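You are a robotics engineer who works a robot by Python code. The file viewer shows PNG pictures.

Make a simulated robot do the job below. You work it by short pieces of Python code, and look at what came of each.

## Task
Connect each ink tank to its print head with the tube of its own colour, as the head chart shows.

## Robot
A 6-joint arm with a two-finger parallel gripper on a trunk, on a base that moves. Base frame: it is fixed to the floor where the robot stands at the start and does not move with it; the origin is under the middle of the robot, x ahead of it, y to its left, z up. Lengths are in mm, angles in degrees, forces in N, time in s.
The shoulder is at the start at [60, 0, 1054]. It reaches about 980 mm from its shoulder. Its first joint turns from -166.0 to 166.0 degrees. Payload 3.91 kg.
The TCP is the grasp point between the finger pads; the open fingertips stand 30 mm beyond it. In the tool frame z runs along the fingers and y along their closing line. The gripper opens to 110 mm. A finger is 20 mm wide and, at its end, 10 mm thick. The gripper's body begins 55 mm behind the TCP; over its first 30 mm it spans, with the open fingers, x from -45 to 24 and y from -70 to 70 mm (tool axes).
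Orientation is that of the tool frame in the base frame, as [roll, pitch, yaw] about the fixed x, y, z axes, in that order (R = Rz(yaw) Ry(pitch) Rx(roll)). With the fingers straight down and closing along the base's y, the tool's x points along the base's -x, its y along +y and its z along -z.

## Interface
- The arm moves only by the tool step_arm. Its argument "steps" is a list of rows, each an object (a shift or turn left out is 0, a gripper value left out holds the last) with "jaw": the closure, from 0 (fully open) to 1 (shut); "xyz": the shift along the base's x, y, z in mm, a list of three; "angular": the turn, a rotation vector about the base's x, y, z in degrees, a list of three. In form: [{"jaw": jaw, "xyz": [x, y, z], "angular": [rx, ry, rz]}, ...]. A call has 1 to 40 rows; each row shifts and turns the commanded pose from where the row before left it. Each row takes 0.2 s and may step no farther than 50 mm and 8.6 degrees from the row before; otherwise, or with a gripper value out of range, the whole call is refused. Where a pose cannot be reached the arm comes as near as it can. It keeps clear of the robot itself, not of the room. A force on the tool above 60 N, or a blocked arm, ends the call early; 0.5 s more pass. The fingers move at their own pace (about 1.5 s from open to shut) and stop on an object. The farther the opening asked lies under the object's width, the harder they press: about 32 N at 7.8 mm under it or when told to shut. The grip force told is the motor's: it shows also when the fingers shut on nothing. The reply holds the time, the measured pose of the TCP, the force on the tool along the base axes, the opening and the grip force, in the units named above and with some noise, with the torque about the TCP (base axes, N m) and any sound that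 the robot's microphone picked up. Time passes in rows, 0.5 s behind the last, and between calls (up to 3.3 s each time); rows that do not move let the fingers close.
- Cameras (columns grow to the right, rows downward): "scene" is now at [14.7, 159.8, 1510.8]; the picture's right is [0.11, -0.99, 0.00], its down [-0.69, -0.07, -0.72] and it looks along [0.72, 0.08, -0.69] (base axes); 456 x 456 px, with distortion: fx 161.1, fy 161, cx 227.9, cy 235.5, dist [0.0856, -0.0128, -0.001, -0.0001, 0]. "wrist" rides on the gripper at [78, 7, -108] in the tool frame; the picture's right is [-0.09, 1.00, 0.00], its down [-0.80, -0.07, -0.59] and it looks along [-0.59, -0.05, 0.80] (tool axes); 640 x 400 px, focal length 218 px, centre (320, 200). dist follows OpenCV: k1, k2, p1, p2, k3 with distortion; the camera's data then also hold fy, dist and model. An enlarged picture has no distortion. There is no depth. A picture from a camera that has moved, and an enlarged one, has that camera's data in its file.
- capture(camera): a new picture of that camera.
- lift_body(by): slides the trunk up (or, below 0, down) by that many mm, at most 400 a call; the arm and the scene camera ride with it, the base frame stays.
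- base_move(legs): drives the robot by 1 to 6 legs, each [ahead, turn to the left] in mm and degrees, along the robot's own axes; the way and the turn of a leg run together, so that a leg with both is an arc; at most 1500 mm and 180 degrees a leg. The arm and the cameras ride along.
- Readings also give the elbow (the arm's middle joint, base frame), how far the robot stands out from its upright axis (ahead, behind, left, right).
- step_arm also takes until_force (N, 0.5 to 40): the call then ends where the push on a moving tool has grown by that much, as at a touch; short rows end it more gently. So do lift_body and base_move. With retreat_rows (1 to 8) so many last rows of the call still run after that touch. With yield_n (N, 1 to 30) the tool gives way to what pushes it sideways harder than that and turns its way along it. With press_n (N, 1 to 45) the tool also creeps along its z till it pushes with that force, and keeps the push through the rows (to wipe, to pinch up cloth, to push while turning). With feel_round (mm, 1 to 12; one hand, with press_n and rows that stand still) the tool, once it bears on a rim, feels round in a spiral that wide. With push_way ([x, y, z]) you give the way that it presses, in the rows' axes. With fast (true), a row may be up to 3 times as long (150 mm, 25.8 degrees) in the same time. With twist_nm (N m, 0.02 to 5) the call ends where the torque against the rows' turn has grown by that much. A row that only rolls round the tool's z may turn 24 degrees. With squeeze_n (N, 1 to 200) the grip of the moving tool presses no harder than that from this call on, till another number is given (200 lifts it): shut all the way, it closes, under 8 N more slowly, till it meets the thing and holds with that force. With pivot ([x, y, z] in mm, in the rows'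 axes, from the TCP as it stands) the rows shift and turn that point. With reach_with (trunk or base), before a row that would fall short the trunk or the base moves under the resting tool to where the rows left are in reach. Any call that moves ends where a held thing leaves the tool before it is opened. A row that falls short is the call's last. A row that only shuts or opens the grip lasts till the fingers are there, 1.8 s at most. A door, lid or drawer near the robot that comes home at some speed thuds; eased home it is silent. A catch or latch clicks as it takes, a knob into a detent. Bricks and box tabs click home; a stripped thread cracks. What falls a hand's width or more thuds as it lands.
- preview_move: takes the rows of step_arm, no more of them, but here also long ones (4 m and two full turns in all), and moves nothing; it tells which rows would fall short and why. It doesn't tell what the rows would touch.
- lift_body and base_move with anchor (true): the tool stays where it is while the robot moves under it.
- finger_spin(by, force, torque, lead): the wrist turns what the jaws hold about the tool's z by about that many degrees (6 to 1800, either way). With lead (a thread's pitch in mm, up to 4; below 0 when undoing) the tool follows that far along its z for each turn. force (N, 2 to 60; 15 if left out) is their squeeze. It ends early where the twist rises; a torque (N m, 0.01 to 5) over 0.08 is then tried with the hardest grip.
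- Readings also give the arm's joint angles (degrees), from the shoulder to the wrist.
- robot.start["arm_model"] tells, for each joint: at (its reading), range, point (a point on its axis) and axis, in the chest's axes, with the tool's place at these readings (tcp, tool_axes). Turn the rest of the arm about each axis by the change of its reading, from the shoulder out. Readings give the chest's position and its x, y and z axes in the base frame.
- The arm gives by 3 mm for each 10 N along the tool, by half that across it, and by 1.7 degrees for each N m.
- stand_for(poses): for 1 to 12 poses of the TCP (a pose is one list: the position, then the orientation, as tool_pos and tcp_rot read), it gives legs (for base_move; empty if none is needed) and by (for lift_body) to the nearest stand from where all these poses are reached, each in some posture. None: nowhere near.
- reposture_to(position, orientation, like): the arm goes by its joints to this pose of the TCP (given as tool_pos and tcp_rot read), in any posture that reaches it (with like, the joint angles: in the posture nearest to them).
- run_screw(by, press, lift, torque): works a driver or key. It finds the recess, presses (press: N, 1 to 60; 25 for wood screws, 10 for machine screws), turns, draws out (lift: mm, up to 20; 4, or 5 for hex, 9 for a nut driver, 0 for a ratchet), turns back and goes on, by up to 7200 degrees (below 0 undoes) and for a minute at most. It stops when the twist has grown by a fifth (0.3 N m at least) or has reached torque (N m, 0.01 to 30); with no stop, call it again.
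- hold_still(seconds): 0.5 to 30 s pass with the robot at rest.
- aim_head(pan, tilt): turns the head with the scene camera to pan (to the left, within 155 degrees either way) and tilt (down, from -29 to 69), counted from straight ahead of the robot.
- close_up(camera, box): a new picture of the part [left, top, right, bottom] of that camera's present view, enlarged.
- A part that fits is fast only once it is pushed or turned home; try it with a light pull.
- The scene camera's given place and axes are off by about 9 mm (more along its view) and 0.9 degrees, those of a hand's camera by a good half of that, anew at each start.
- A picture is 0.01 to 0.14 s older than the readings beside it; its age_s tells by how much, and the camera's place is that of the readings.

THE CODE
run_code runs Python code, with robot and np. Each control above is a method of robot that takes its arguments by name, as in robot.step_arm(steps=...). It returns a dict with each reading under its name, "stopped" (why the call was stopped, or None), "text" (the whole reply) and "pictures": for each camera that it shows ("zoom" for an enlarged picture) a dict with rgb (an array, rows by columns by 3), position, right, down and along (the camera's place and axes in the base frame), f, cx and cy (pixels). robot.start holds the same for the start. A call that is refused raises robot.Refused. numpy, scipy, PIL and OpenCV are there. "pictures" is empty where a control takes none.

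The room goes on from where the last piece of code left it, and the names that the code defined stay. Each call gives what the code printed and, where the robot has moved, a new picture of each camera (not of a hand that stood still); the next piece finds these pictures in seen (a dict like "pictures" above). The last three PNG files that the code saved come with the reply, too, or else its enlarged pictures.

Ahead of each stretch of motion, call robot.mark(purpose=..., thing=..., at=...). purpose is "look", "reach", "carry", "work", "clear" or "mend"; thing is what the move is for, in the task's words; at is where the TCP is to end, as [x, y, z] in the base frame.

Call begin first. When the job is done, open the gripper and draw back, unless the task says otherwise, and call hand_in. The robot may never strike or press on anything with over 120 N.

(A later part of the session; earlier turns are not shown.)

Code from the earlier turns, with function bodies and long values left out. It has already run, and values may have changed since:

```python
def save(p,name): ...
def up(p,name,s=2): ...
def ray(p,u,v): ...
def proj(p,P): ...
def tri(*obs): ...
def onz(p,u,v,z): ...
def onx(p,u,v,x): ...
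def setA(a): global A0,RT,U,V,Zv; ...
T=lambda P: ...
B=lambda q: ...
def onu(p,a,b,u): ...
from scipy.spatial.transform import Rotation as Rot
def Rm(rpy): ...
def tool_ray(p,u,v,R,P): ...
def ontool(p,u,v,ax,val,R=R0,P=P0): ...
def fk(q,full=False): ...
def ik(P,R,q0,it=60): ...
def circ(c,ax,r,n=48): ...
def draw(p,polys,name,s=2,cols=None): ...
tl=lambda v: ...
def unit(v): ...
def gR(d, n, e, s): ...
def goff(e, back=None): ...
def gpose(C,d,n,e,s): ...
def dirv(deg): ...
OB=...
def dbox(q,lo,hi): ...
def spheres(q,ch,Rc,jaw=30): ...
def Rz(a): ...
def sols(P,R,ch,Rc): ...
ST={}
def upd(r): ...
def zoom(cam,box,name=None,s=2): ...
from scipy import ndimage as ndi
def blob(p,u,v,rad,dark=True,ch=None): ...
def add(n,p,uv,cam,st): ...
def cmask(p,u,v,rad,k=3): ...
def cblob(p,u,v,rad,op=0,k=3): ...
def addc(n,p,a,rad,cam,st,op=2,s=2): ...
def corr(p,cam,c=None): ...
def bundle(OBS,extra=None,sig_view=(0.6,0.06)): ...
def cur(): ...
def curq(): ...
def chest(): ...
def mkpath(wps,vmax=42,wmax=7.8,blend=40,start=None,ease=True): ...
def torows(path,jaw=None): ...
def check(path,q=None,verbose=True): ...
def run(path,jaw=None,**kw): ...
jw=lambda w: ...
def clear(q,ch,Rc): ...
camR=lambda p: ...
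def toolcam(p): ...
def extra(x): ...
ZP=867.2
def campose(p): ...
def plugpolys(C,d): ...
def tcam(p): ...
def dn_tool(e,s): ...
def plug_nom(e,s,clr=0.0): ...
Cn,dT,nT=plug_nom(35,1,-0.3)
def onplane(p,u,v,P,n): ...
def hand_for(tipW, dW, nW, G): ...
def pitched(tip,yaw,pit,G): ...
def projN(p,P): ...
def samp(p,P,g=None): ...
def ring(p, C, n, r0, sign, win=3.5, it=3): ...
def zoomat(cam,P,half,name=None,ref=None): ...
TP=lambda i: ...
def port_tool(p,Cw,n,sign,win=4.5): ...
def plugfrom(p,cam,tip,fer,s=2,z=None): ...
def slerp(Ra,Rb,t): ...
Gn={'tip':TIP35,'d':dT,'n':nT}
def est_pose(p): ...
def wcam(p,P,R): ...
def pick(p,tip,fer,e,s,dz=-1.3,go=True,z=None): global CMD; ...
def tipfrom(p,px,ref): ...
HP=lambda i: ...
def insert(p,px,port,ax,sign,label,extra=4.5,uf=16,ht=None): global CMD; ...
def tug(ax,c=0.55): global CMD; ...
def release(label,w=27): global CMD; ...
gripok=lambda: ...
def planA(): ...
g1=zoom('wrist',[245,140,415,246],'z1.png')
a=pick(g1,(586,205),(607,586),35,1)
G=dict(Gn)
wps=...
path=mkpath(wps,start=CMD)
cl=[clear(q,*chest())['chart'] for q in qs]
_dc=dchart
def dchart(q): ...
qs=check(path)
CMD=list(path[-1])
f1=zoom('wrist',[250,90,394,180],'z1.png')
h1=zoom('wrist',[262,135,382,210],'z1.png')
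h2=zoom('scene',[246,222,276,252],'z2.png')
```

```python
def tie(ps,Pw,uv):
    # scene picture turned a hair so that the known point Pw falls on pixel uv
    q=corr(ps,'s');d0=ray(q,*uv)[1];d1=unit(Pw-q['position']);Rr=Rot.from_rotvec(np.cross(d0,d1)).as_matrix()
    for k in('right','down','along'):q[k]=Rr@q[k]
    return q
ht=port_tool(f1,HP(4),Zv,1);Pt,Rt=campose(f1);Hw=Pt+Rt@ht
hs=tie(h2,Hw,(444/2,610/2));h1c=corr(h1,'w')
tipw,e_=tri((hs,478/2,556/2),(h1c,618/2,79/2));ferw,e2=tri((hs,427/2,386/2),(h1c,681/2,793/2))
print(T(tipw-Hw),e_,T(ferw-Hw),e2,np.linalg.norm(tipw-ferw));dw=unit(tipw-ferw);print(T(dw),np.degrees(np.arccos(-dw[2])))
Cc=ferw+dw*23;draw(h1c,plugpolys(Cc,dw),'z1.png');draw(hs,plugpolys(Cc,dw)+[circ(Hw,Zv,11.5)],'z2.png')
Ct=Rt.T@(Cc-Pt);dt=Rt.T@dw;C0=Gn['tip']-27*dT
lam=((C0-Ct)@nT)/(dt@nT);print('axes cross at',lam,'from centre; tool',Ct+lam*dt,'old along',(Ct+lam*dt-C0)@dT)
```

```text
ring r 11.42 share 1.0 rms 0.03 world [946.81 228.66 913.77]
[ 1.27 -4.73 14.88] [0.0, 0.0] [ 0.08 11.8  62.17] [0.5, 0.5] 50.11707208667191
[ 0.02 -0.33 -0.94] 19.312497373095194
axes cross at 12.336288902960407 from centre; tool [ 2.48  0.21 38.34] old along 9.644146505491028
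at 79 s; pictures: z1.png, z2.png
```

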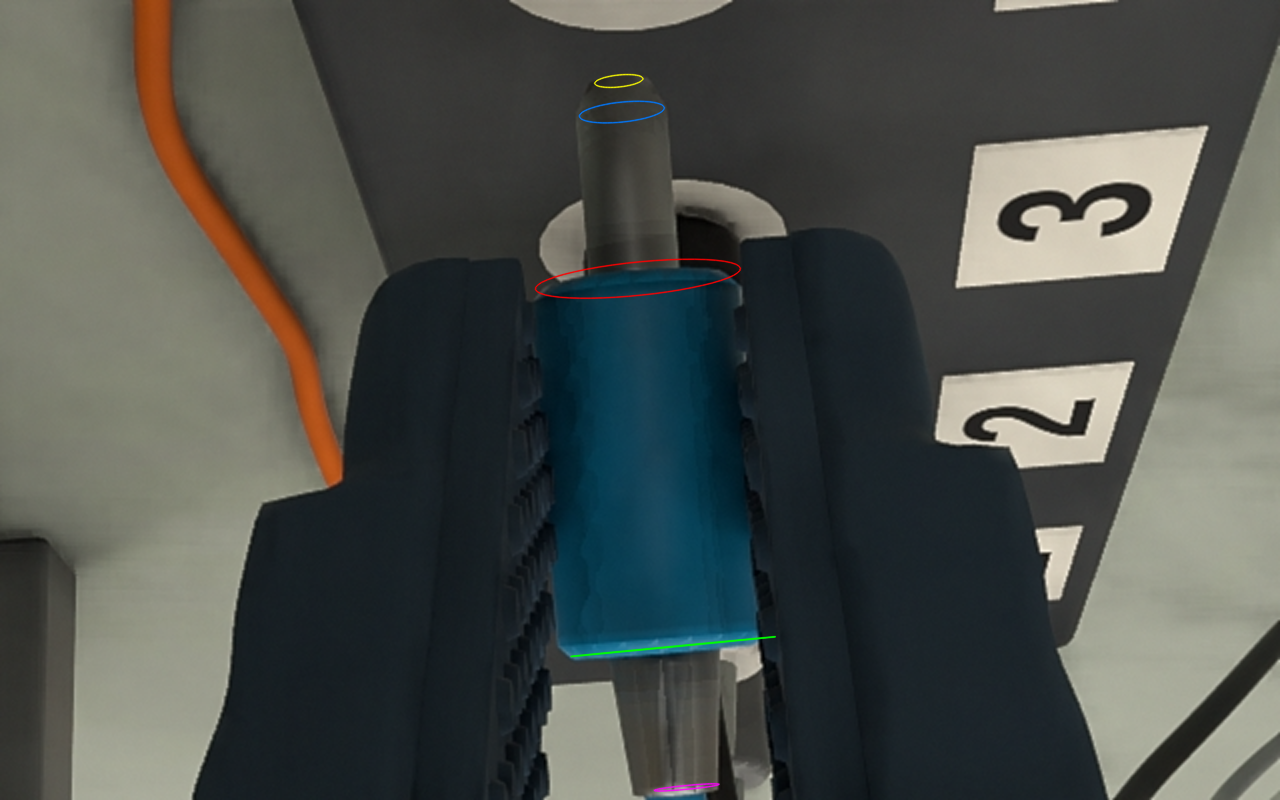

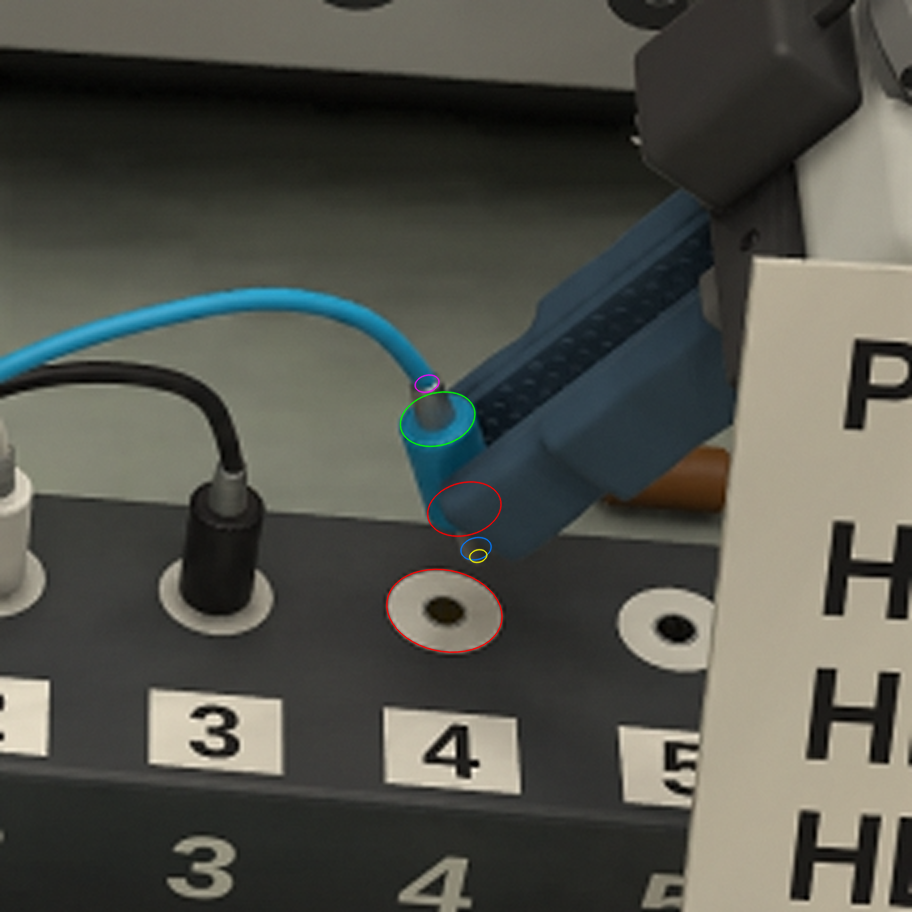

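```python
G={'tip':Rt.T@(tipw-Pt),'d':dt,'n':nT}
Rn=Rot.from_rotvec(U*np.radians(7)).as_matrix()@Rt;print('axis after',T(Rn@dt))
if abs(T(Rn@dt)[1])>0.33:Rn=Rot.from_rotvec(-U*np.radians(7)).as_matrix()@Rt
print('axis after',T(Rn@dt));d2_=Rn@dt
p1=(Hw-d2_*3-Rn@G['tip'],Rn);p2=(Hw+d2_*4-Rn@G['tip'],Rn);p3=(p2[0]-V*6-Zv*12,Rn)
check([(Pt,Rt),p1,p2,p3])
```

```text
axis after [ 0.02 -0.21 -0.98]
axis after [ 0.02 -0.21 -0.98]
rows 3 ikerr 0.0 qmin [   8.   58.   69.   40.   63. -128.] qmax [  11.   64.   71.   46.   66. -121.] qend [  11.   64.   69.   46.   66. -128.] maxstep [2. 3. 1. 6. 3. 5.] {'chart': (19, 'fore', 3), 'rack': (52, 'body', 0), 'bar': (16, 'finger', 3), 'table': (67, 'finger', 3)}
at 79 s; pictures: none, as the robot has not moved
```

```python
Rn=Rot.from_rotvec(unit(Rot.from_matrix(Rn@Rt.T).as_rotvec())*np.radians(5)).as_matrix()@Rt;d2_=Rn@dt;print(T(d2_))
p1=(Hw-d2_*3-Rn@G['tip'],Rn)
robot.mark(purpose='mend',thing='cyan plug, pivoted in the grip, into head 4',at=(p1[0]+d2_*17).tolist())
path=mkpath([p1],vmax=6,wmax=2,blend=0,start=(Pt,Rt));r=run(path);CMD=[CMD[0]+p1[0]-Pt,Rn@Rt.T@CMD[1]]
r=upd(robot.step_arm(steps=[{'xyz':(d2_*1.5).tolist()}]*5,until_force=5));print(r['stopped'],T(ST['force']));CMD[0]=CMD[0]+d2_*7.5
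h1=zoom('wrist',[262,120,382,195],'z1.png')
h2=zoom('scene',[246,222,276,252],'z2.png')
```

```text
[ 0.02 -0.25 -0.97]
t 79.6 stop None err [0.48 1.01 0.19] 0.3 F [-0.55 -0.7  -0.6 ] w 13.1 q [   9.   61.   70.   44.   65. -125.] chest z 1173.1
None [0.44 2.67 3.6 ]
at 81 s; pictures: scene, wrist, z1.png, z2.png
```

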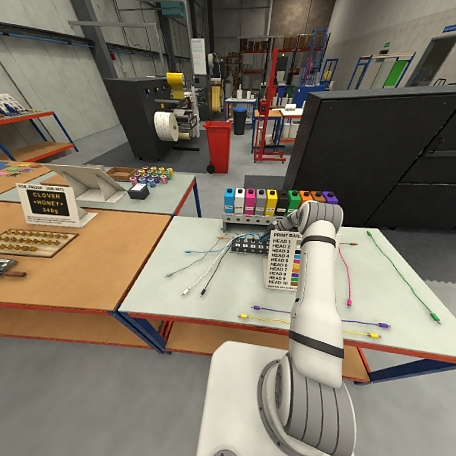

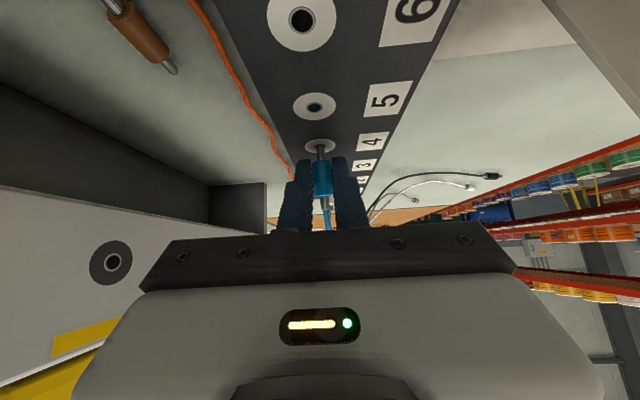

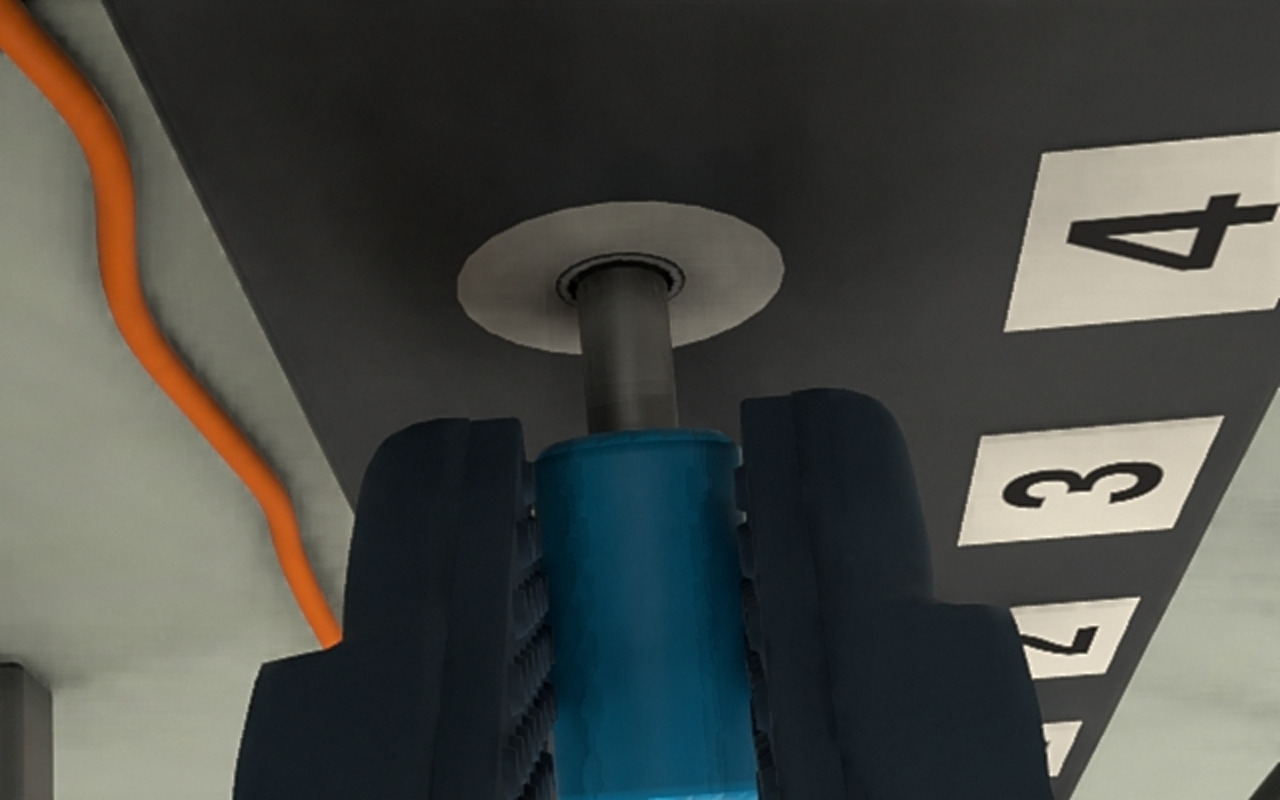

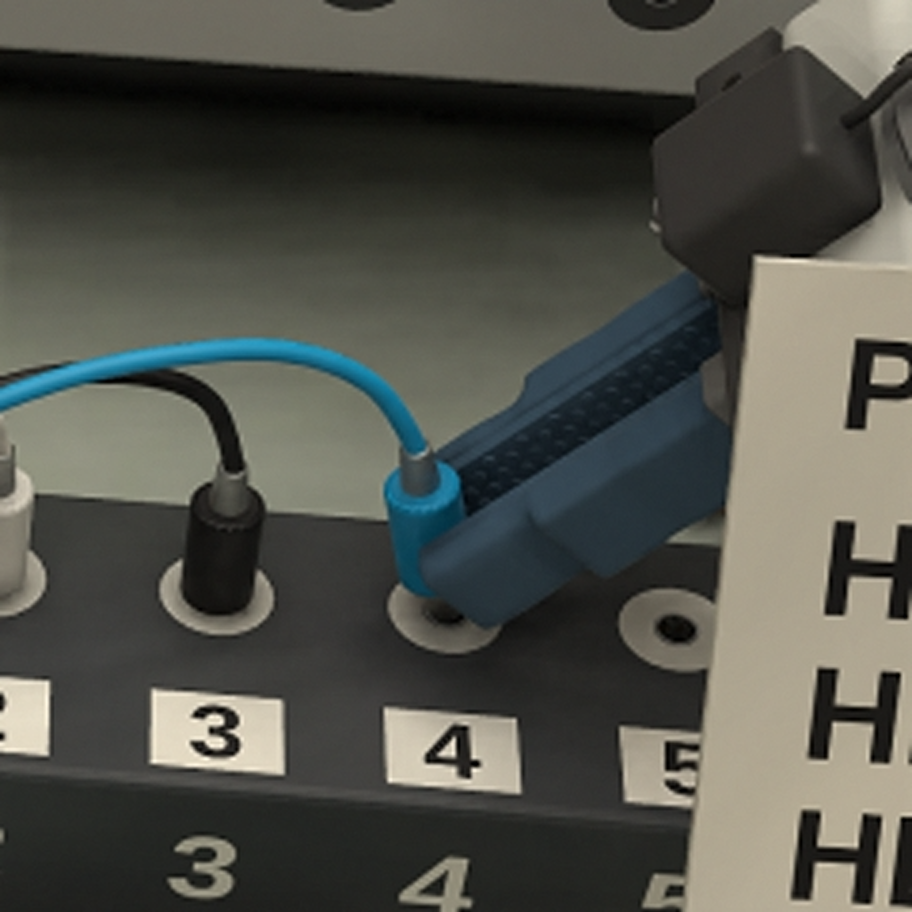

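```python
ht=port_tool(h1,HP(4),Zv,1);print('hole-tip',T(cur()[1]@(ht-G['tip'])))
stp=(-V*6-Zv*6)/8
r=upd(robot.step_arm(steps=[{'xyz':stp.tolist()}]*8,until_force=12));print(r['stopped'],T(ST['force']),ST['gripper_width'],[l for l in r['text'].split('\n') if 'heard' in l]);CMD[0]=CMD[0]+stp*8
h1=zoom('wrist',[262,120,382,195],'z1.png')
h2=zoom('scene',[246,222,276,252],'z2.png')
```

```text
ring r 11.54 share 0.9 rms 0.04 world [947.47 228.74 914.77]
hole-tip [0.06 0.36 3.22]
None [-0.97  4.28  8.6 ] 13.1 []
at 83 s; pictures: scene, wrist, z1.png, z2.png
```

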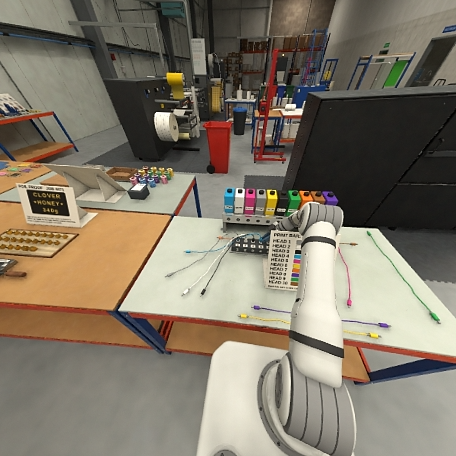

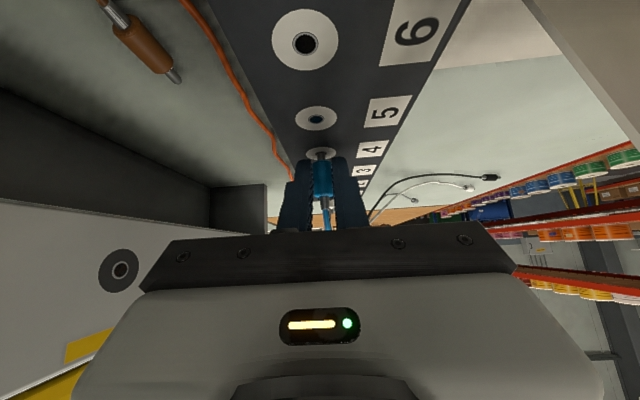

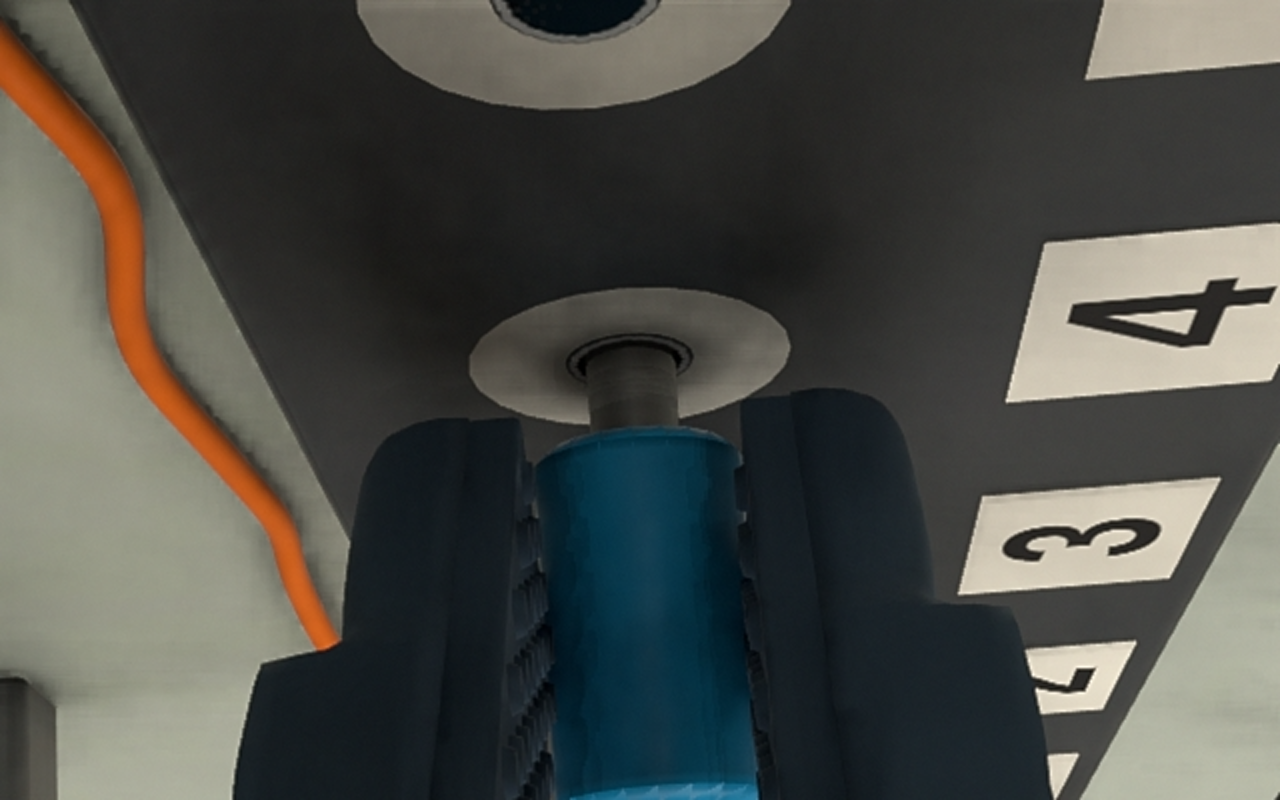

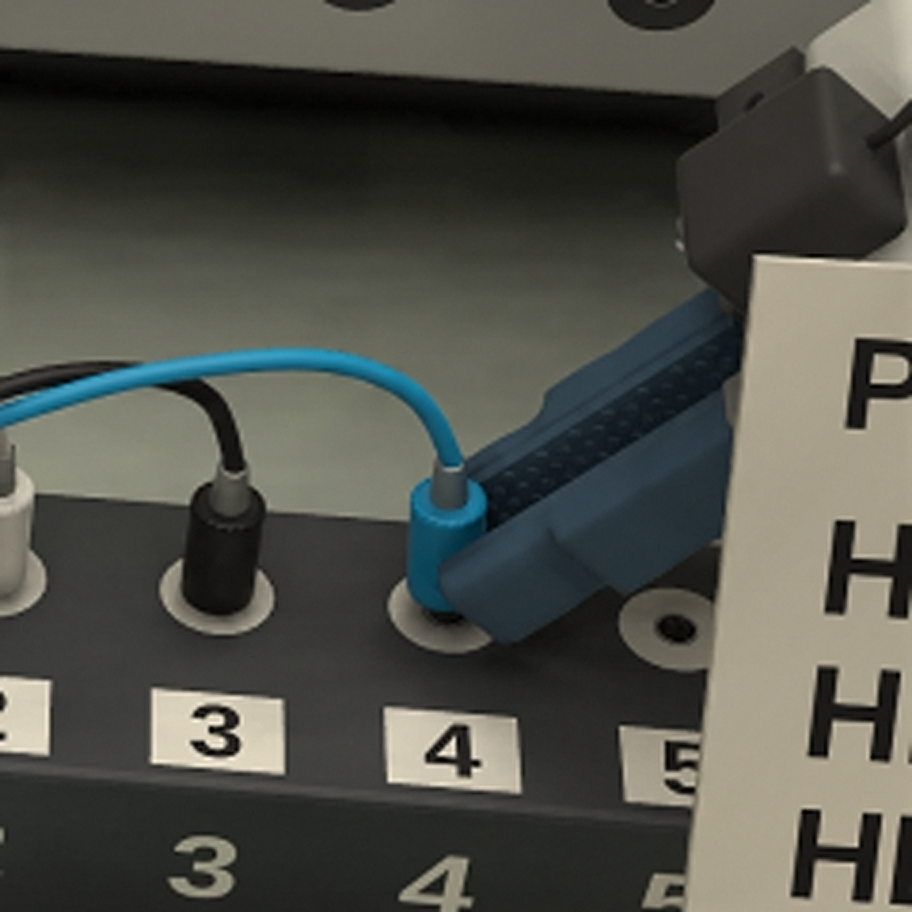

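```python
rows=[{'xyz':(-V*0.7-Zv*1.2).tolist()}]*2+[{'xyz':(-Zv*1.4).tolist()}]*4
r=upd(robot.step_arm(steps=rows,until_force=12));print(r['stopped'],T(ST['force']),ST['gripper_width'],[l for l in r['text'].split('\n') if 'heard' in l]);CMD[0]=CMD[0]-V*1.4-Zv*8
h1=zoom('wrist',[262,120,382,195],'z1.png')
h2=zoom('scene',[246,222,276,252],'z2.png')
```

```text
None [ 1.52  2.96 11.2 ] 13.1 ['heard: snap']
at 84 s; pictures: scene, wrist, z1.png, z2.png
```

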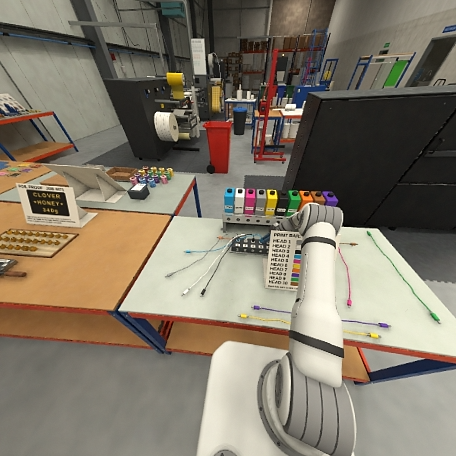

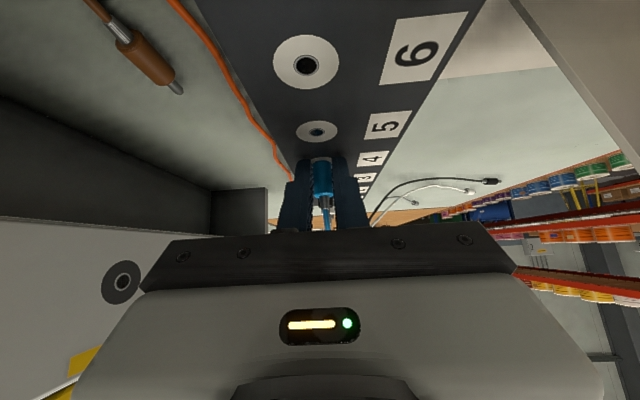

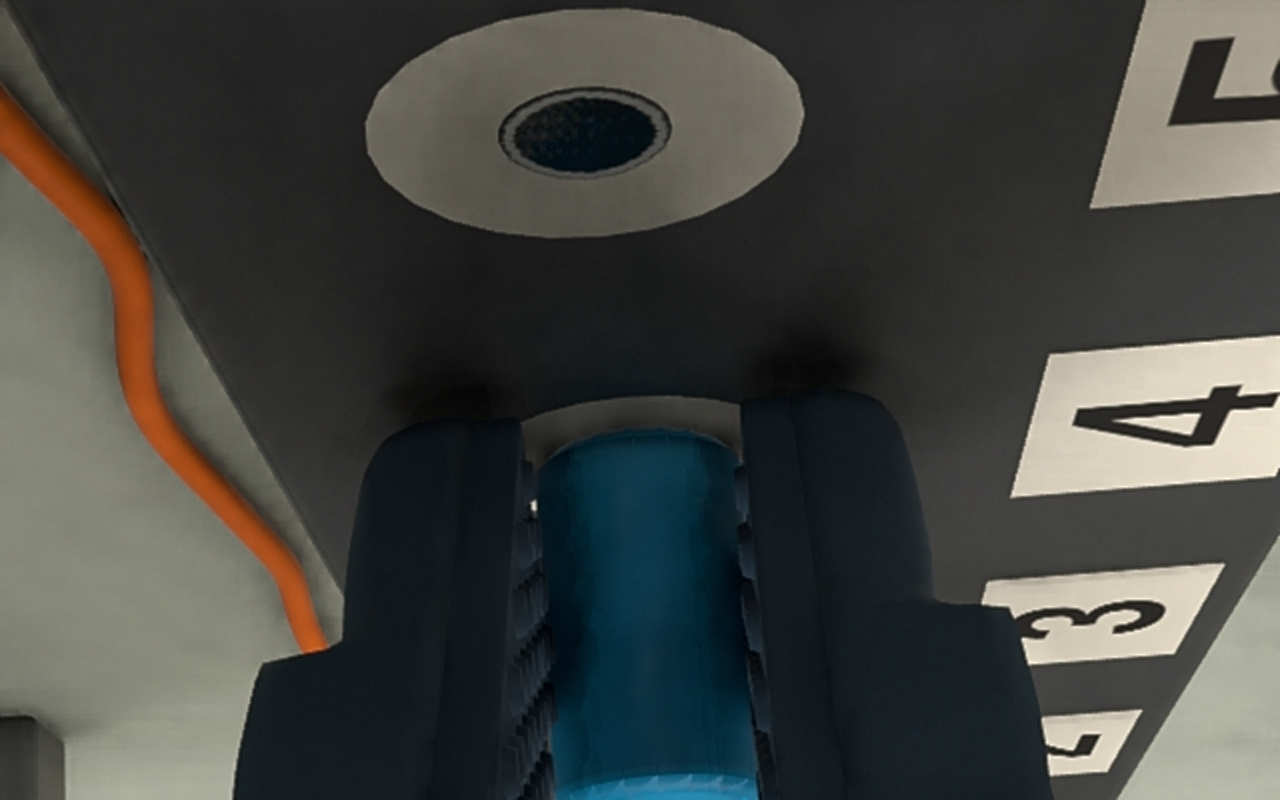

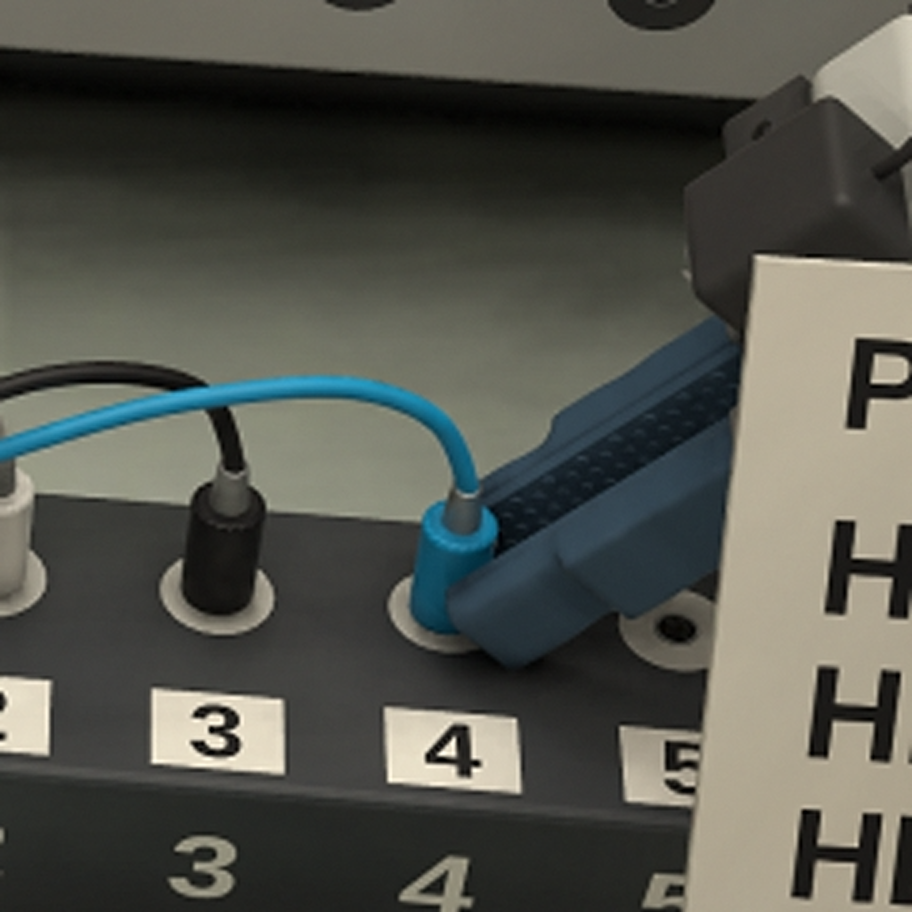

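```python
tug(-Zv)
Cm=B([645.5,-216.8,ZP]);am=175.3;Pg,Rg=gpose(Cm,dirv(am),Zv,35,1)
def planA():
    P,R=CMD
    return mkpath([(P-R[:,2]*20+[0,0,35],R),(B([945,180,1120]),slerp(R,Rg,0.12)),(B([850,10,1240]),slerp(R,Rg,0.45)),(B([690,-200,1120]),slerp(R,Rg,0.9)),(Pg+[0,0,45],Rg)],start=CMD)
qs=check(planA());print([clear(q,*chest())['chart'] for q in qs])
```

```text
tug 7.8 F [ 2.46  1.54 -3.4 ] []
rows 24 ikerr 0.0 qmin [  10.   41.   59.  -27.   65. -126.] qmax [ 37.  71.  70.  44. 104. -24.] qend [ 37.  71.  60. -27.  98. -24.] maxstep [2. 4. 2. 5. 5. 8.] {'chart': (26, 'fore', 0), 'rack': (54, 'body', 0), 'bar': (21, 'finger', 0), 'table': (56, 'finger', 24)}
[(26, 'fore'), (33, 'fore'), (44, 'body'), (49, 'body'), (55, 'body'), (64, 'body'), (70, 'finger'), (62, 'finger'), (64, 'finger'), (75, 'finger'), (88, 'finger'), (89, 'finger'), (76, 'finger'), (62, 'finger'), (58, 'finger'), (73, 'finger'), (70, 'body'), (75, 'body'), (90, 'body'), (93, 'body'), (83, 'body'), (77, 'body'), (73, 'fore'), (69, 'fore'), (68, 'fore')]
at 85 s; pictures: scene, wrist
```

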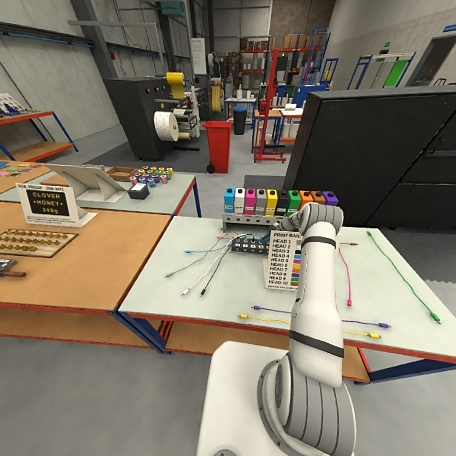

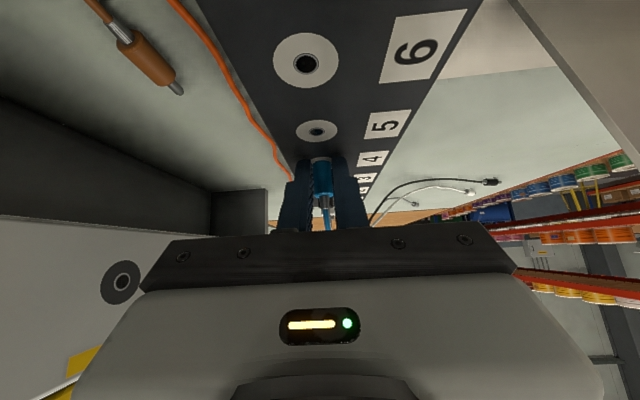

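```python
release('cyan plug in head 4')
path=planA();robot.mark(purpose='reach',thing='magenta tube, head end',at=Pg.tolist());r=run(path);CMD=list(path[-1])
g1=zoom('wrist',[245,140,415,246],'z1.png')
f2=zoom('scene',[150,190,290,330],'z2.png')
```

```text
t 92.0 stop None err [ 0.17 -0.54  1.8 ] 0.24 F [-0.23  0.35 -0.4 ] w 27.1 q [ 37.  71.  60. -27.  98. -25.] chest z 1174.1
at 92 s; pictures: scene, wrist, z1.png, z2.png
```

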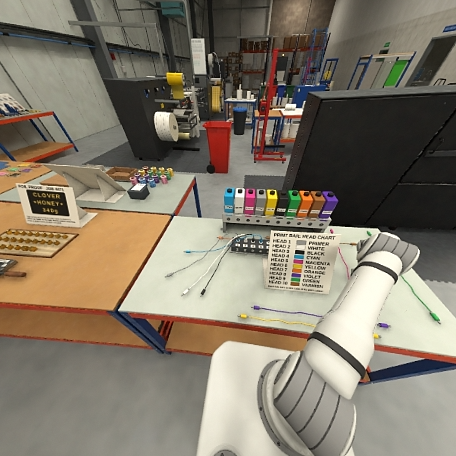

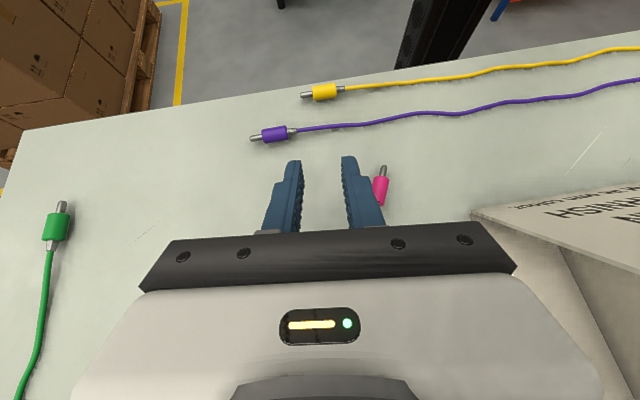

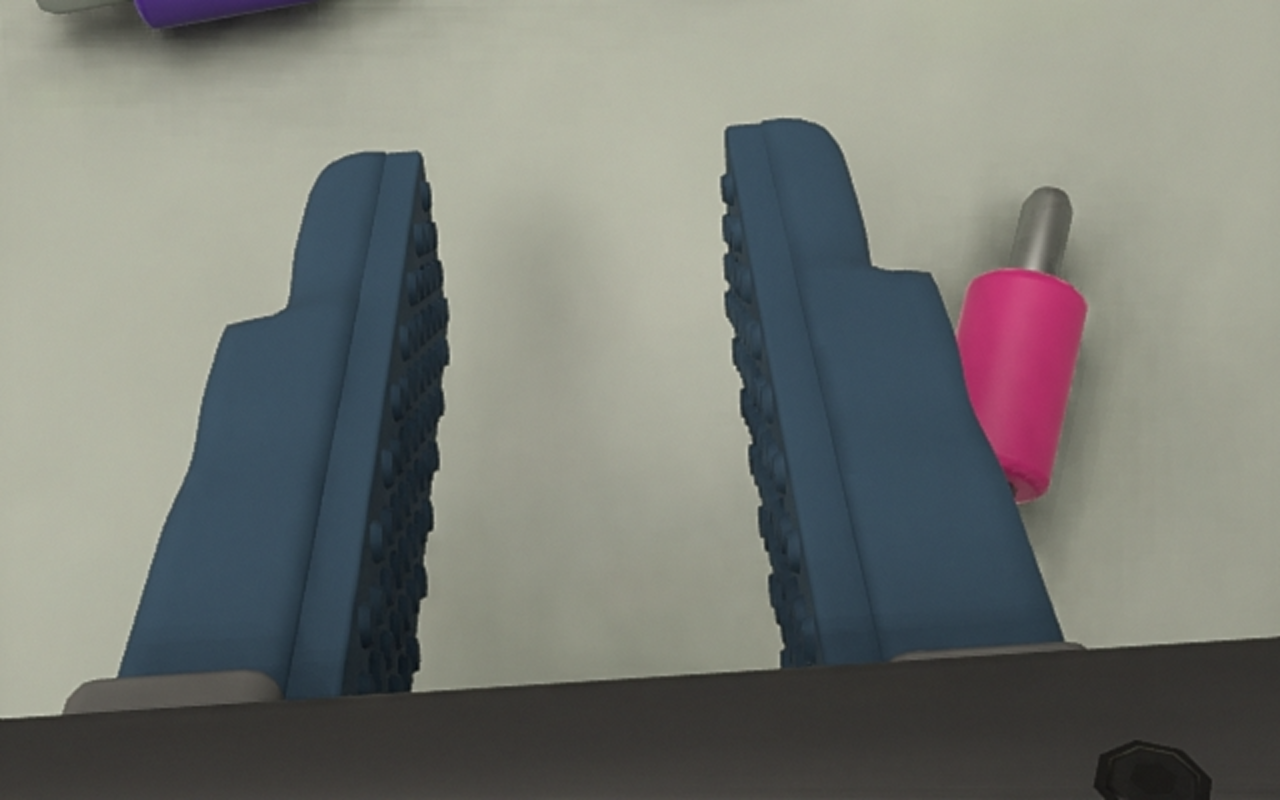

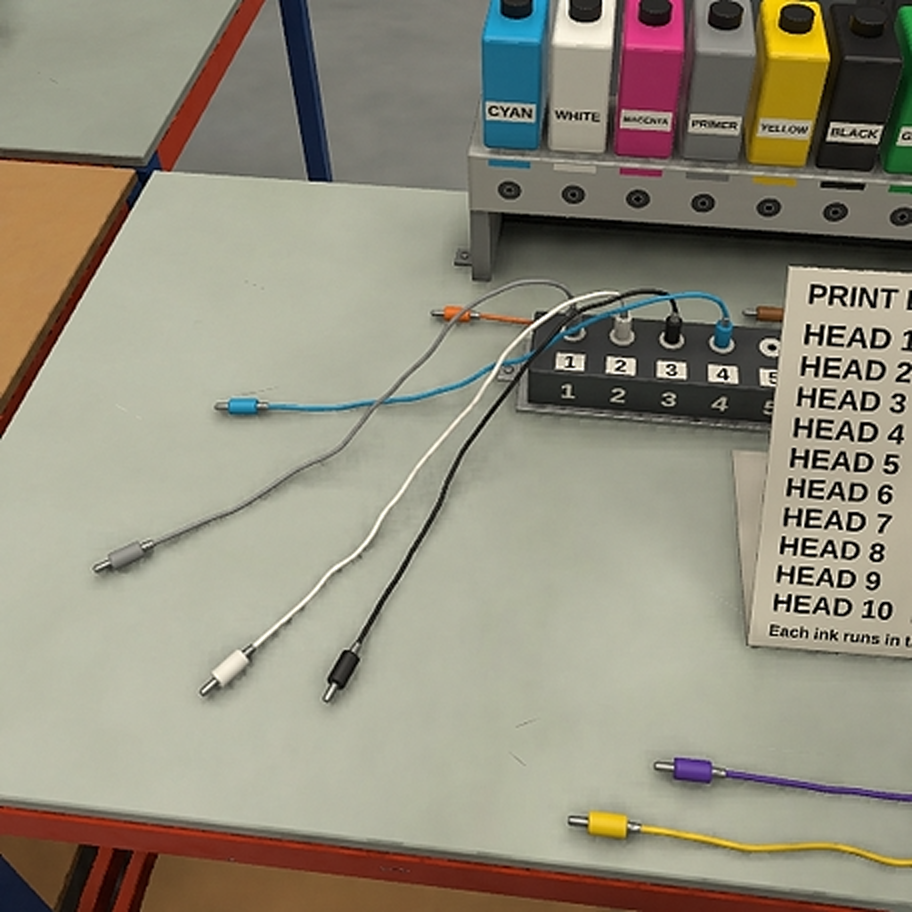

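```python
P,R=est_pose(g1);gc=corr(wcam(g1,P,R),'w')
tp_=onz(gc,1049/2,188/2,ZP+1);e1_=onz(gc,1086/2,310/2,ZP+1.8);e2_=onz(gc,1050/2,478/2,ZP+1.8);d=unit(e1_-e2_);d[2]=0;tp_[2]=ZP
C=tp_-27*d;am=np.degrees(np.arctan2(d@V,d@U));print(T(C),am)
draw(gc,plugpolys(C,d),'z1.png')
Pg,Rg=gpose(C,d,Zv,35,1)
path=mkpath([(Pg+[0,0,25],Rg)],start=(P,R),vmax=25,blend=10);check(path);check([(P,R),(Pg,Rg)])
```

```text
[ 648.6  -167.73  867.2 ] 155.86607979889544
rows 4 ikerr 0.0 qmin [ 37.  71.  59. -27.  98. -25.] qmax [ 39.  73.  60. -13. 101. -11.] qend [ 39.  73.  59. -13. 101. -11.] maxstep [1. 1. 1. 5. 2. 5.] {'chart': (53, 'body', 4), 'rack': (198, 'fore', 0), 'bar': (150, 'body', 4), 'table': (36, 'finger', 4)}
rows 1 ikerr 0.0 qmin [ 37.  71.  57. -27.  98. -25.] qmax [ 39.  76.  60. -13. 100. -11.] qend [ 39.  76.  57. -13. 100. -11.] maxstep [ 1.  5.  3. 14.  2. 13.] {'chart': (53, 'body', 1), 'rack': (198, 'fore', 0), 'bar': (144, 'body', 1), 'table': (11, 'finger', 1)}
at 92 s; pictures: z1.png
```

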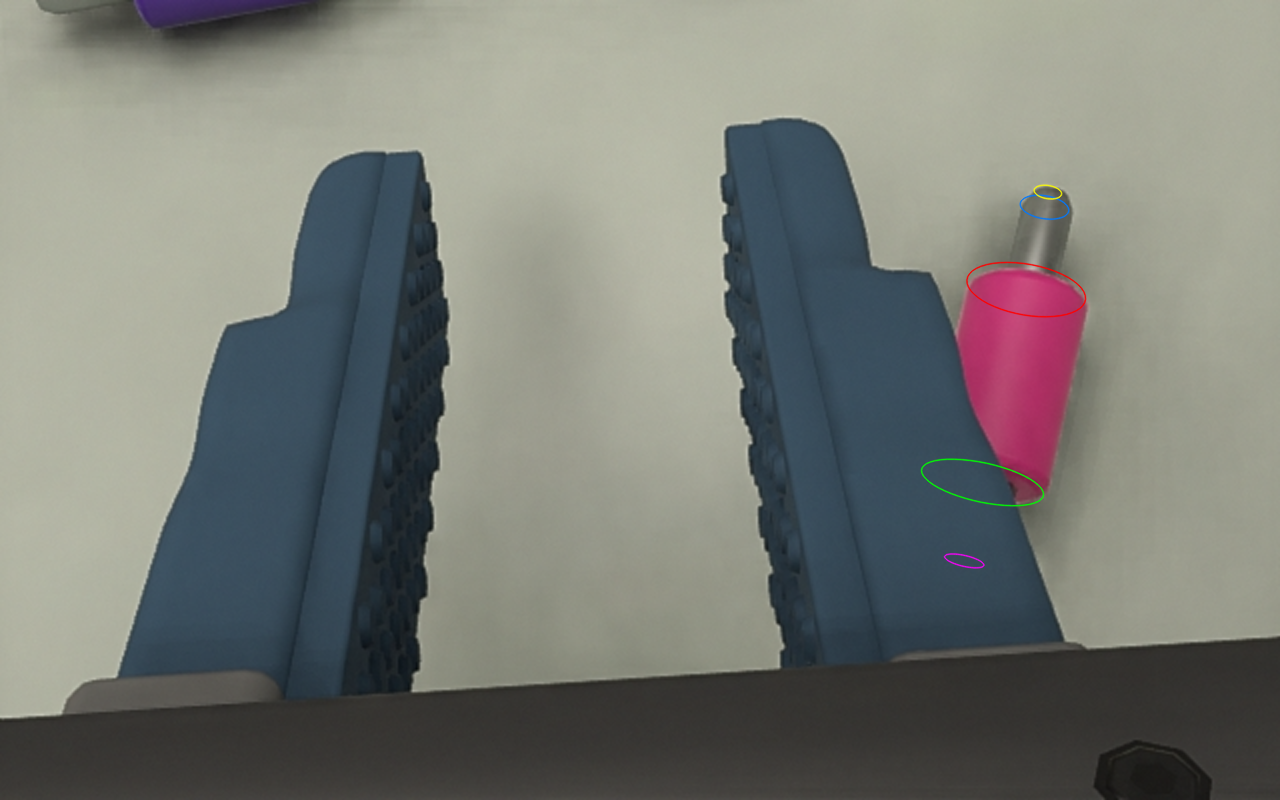

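```python
def pick(p,tip,fer,e,s,dz=-1.5,go=True,z=None,midf=0.45,fwd=0.0):
    global CMD
    P,R=est_pose(p);C,a=plugfrom(wcam(p,P,R),'w',tip,fer,z=z);Pg,Rg=gpose(C+dirv(a)*fwd,dirv(a),Zv,e,s);Pg=Pg+[0,0,dz]
    print('delta',T(Pg-P),np.degrees(Rot.from_matrix(Rg@R.T).as_rotvec()))
    mid=Pg+[0,0,midf*(P-Pg)[2]]
    path=mkpath([(mid,Rg),(Pg,Rg)],vmax=16,blend=10,start=(P,R));check(path)
    if not go:return
    r=run(path);CMD=[Pg,Rg]
    if r['stopped'] or np.linalg.norm(ST['force'])>8:print('NOT CLOSED',r['text']);return
    r=upd(robot.step_arm(steps=[{'jaw':1.0}]));print('grip',ST['gripper_width'],ST['gripper_force'],'F',T(ST['force']))
    return a
a=pick(g1,(1049,187),(972,563),35,1,midf=0.72)
e1=zoom('wrist',[262,135,382,210],'z1.png')
```

```text
plug [ 648.54 -167.07  867.2 ] dir 156.9 len 50.8
delta [  1.48  43.17 -47.34] [ -0.16   0.18 -18.27]
rows 7 ikerr 0.0 qmin [ 37.  71.  58. -27.  98. -25.] qmax [ 38.  76.  60. -13. 101. -12.] qend [ 38.  76.  58. -13. 100. -12.] maxstep [0. 2. 1. 4. 1. 4.] {'chart': (50, 'body', 5), 'rack': (198, 'fore', 0), 'bar': (143, 'body', 7), 'table': (10, 'finger', 7)}
t 93.7 stop None err [ 0.58 -0.18  0.3 ] 0.24 F [2.22 0.37 3.  ] w 27.2 q [ 38.  76.  58. -13. 100. -12.] chest z 1174.2
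grip 13.5 31.8 F [ 1.45 -0.4   3.9 ]
at 95 s; pictures: scene, wrist, z1.png
```

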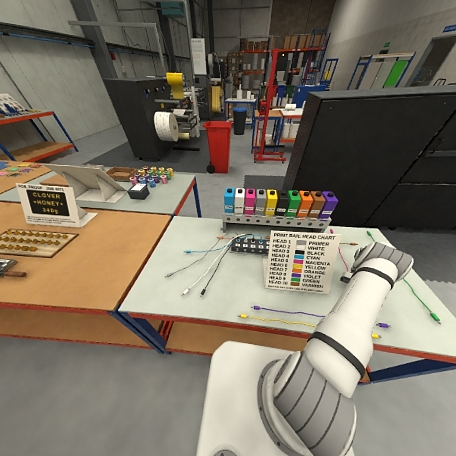

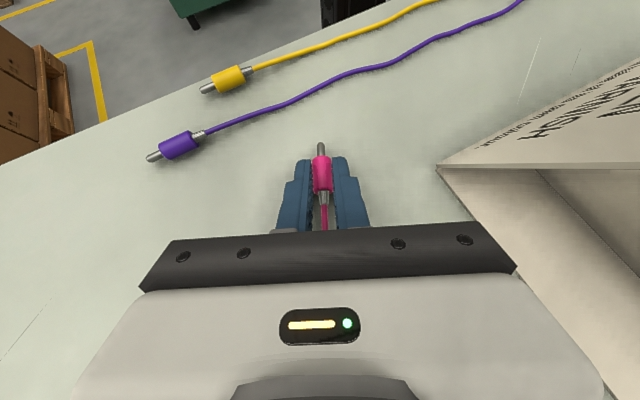

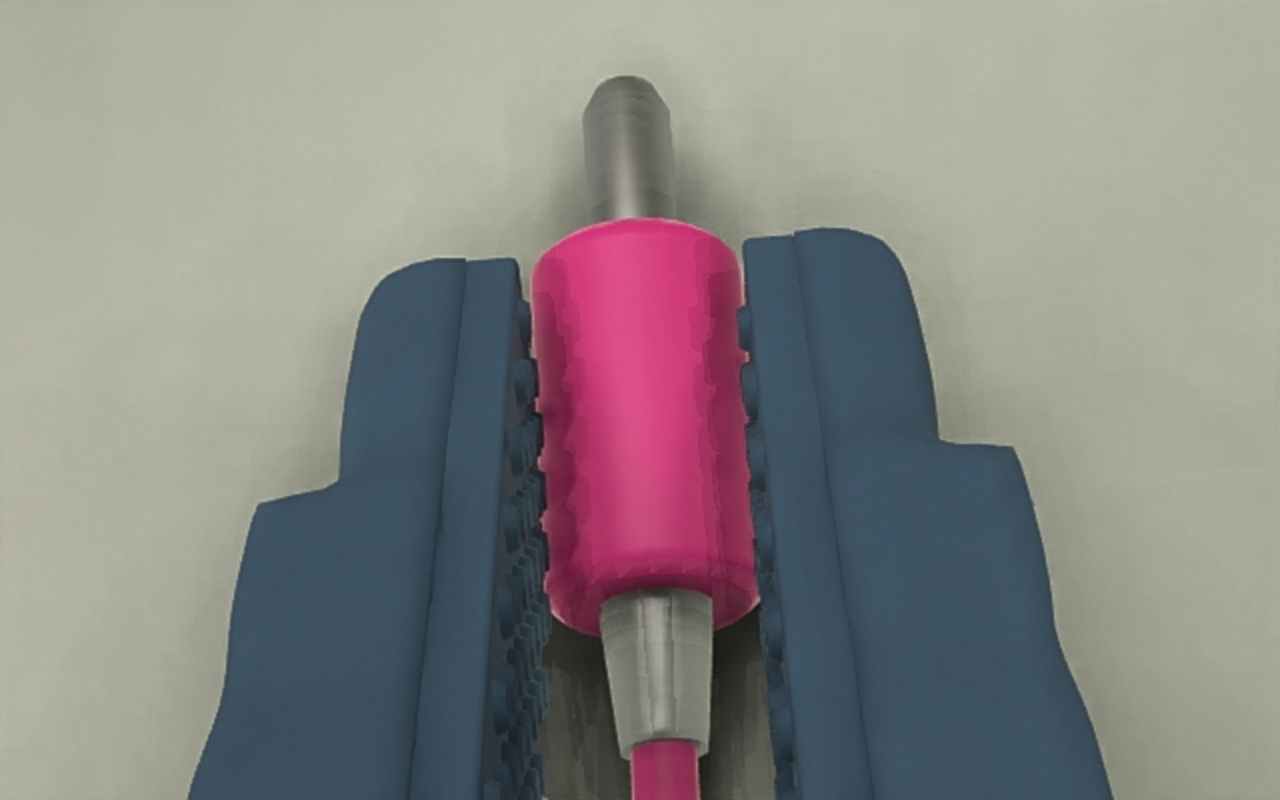

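```python
def mkpath(wps,vmax=42,wmax=7.8,blend=40,start=None):
    W=[tuple(start or cur())]+[tuple(w) for w in wps];Ps=[];Rs=[]
    for w0,w1 in zip(W[:-1],W[1:]):
        p0,r0,p1,r1=np.array(w0[0],float),w0[1],np.array(w1[0],float),w1[1];vm=w1[2] if len(w1)>2 else vmax
        rv=Rot.from_matrix(r1@r0.T).as_rotvec();n=max(1,int(np.ceil(20*max(np.linalg.norm(p1-p0)/vm,np.degrees(np.linalg.norm(rv))/wmax))))
        for t in np.arange(n)/n: Ps.append(p0+(p1-p0)*t);Rs.append(Rot.from_rotvec(rv*t).as_matrix()@r0)
    Ps.append(np.array(W[-1][0],float));Rs.append(W[-1][1]);Ps=np.array(Ps);Rs=np.array(Rs)
    k=int(blend/vmax*20)
    if k>0:
        pad=lambda a:np.concatenate([np.repeat(a[:1],2*k,0),a,np.repeat(a[-1:],2*k,0)])
        Ps=ndi.uniform_filter1d(pad(Ps),2*k+1,axis=0,mode='nearest')[k:-k];Rs=ndi.uniform_filter1d(pad(Rs),2*k+1,axis=0,mode='nearest')[k:-k]
    n=max(1,int(np.ceil((len(Ps)-1)/20)));ii=np.round(np.linspace(0,len(Ps)-1,n+1)).astype(int);out=[]
    for i in ii:
        u_,_,vt=np.linalg.svd(Rs[i]);out.append((Ps[i],u_@vt))
    return out
G=dict(Gn);G['tip']=tipfrom(e1,(625,75),Gn)
wps=[pitched([622,-175,940],a,0,G),pitched([630,-270,1120],205,5,G),pitched([660,-320,1270],240,12,G),(*pitched([660,-320,1410],255,18,G),22)]
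path=mkpath(wps,start=CMD);qs=check(path);print([clear(q,*chest())['chart'] for q in qs])
robot.mark(purpose='carry',thing='magenta tube to head 5',at=hand_for(HP(5)-[0,0,14],-Zv,dirv(-90),G)[0].tolist())
r=run(path);CMD=list(path[-1])
g2=zoom('scene',[300,200,456,356],'z2.png')
```

```text
rows 22 ikerr 0.0 qmin [  35.   22.   57.  -46.   74. -114.] qmax [ 40.  76.  78. -13. 104. -12.] qend [  40.   22.   62.  -33.   80. -114.] maxstep [1. 4. 3. 5. 4. 8.] {'chart': (51, 'body', 0), 'rack': (205, 'fore', 6), 'bar': (143, 'body', 0), 'table': (10, 'finger', 0)}
[(51, 'body'), (53, 'body'), (61, 'body'), (73, 'body'), (79, 'body'), (85, 'body'), (93, 'body'), (100, 'wrist'), (109, 'wrist'), (124, 'wrist'), (145, 'body'), (168, 'body'), (195, 'body'), (225, 'body'), (249, 'body'), (270, 'body'), (288, 'body'), (307, 'body'), (326, 'body'), (345, 'body'), (365, 'body'), (381, 'body'), (386, 'body')]
t 99.3 stop None err [ 1.04 -0.    0.13] 0.1 F [-0.06 -0.29  0.3 ] w 13.5 q [  40.   22.   62.  -34.   80. -114.] chest z 1173.5
at 99 s; pictures: scene, wrist, z2.png
```

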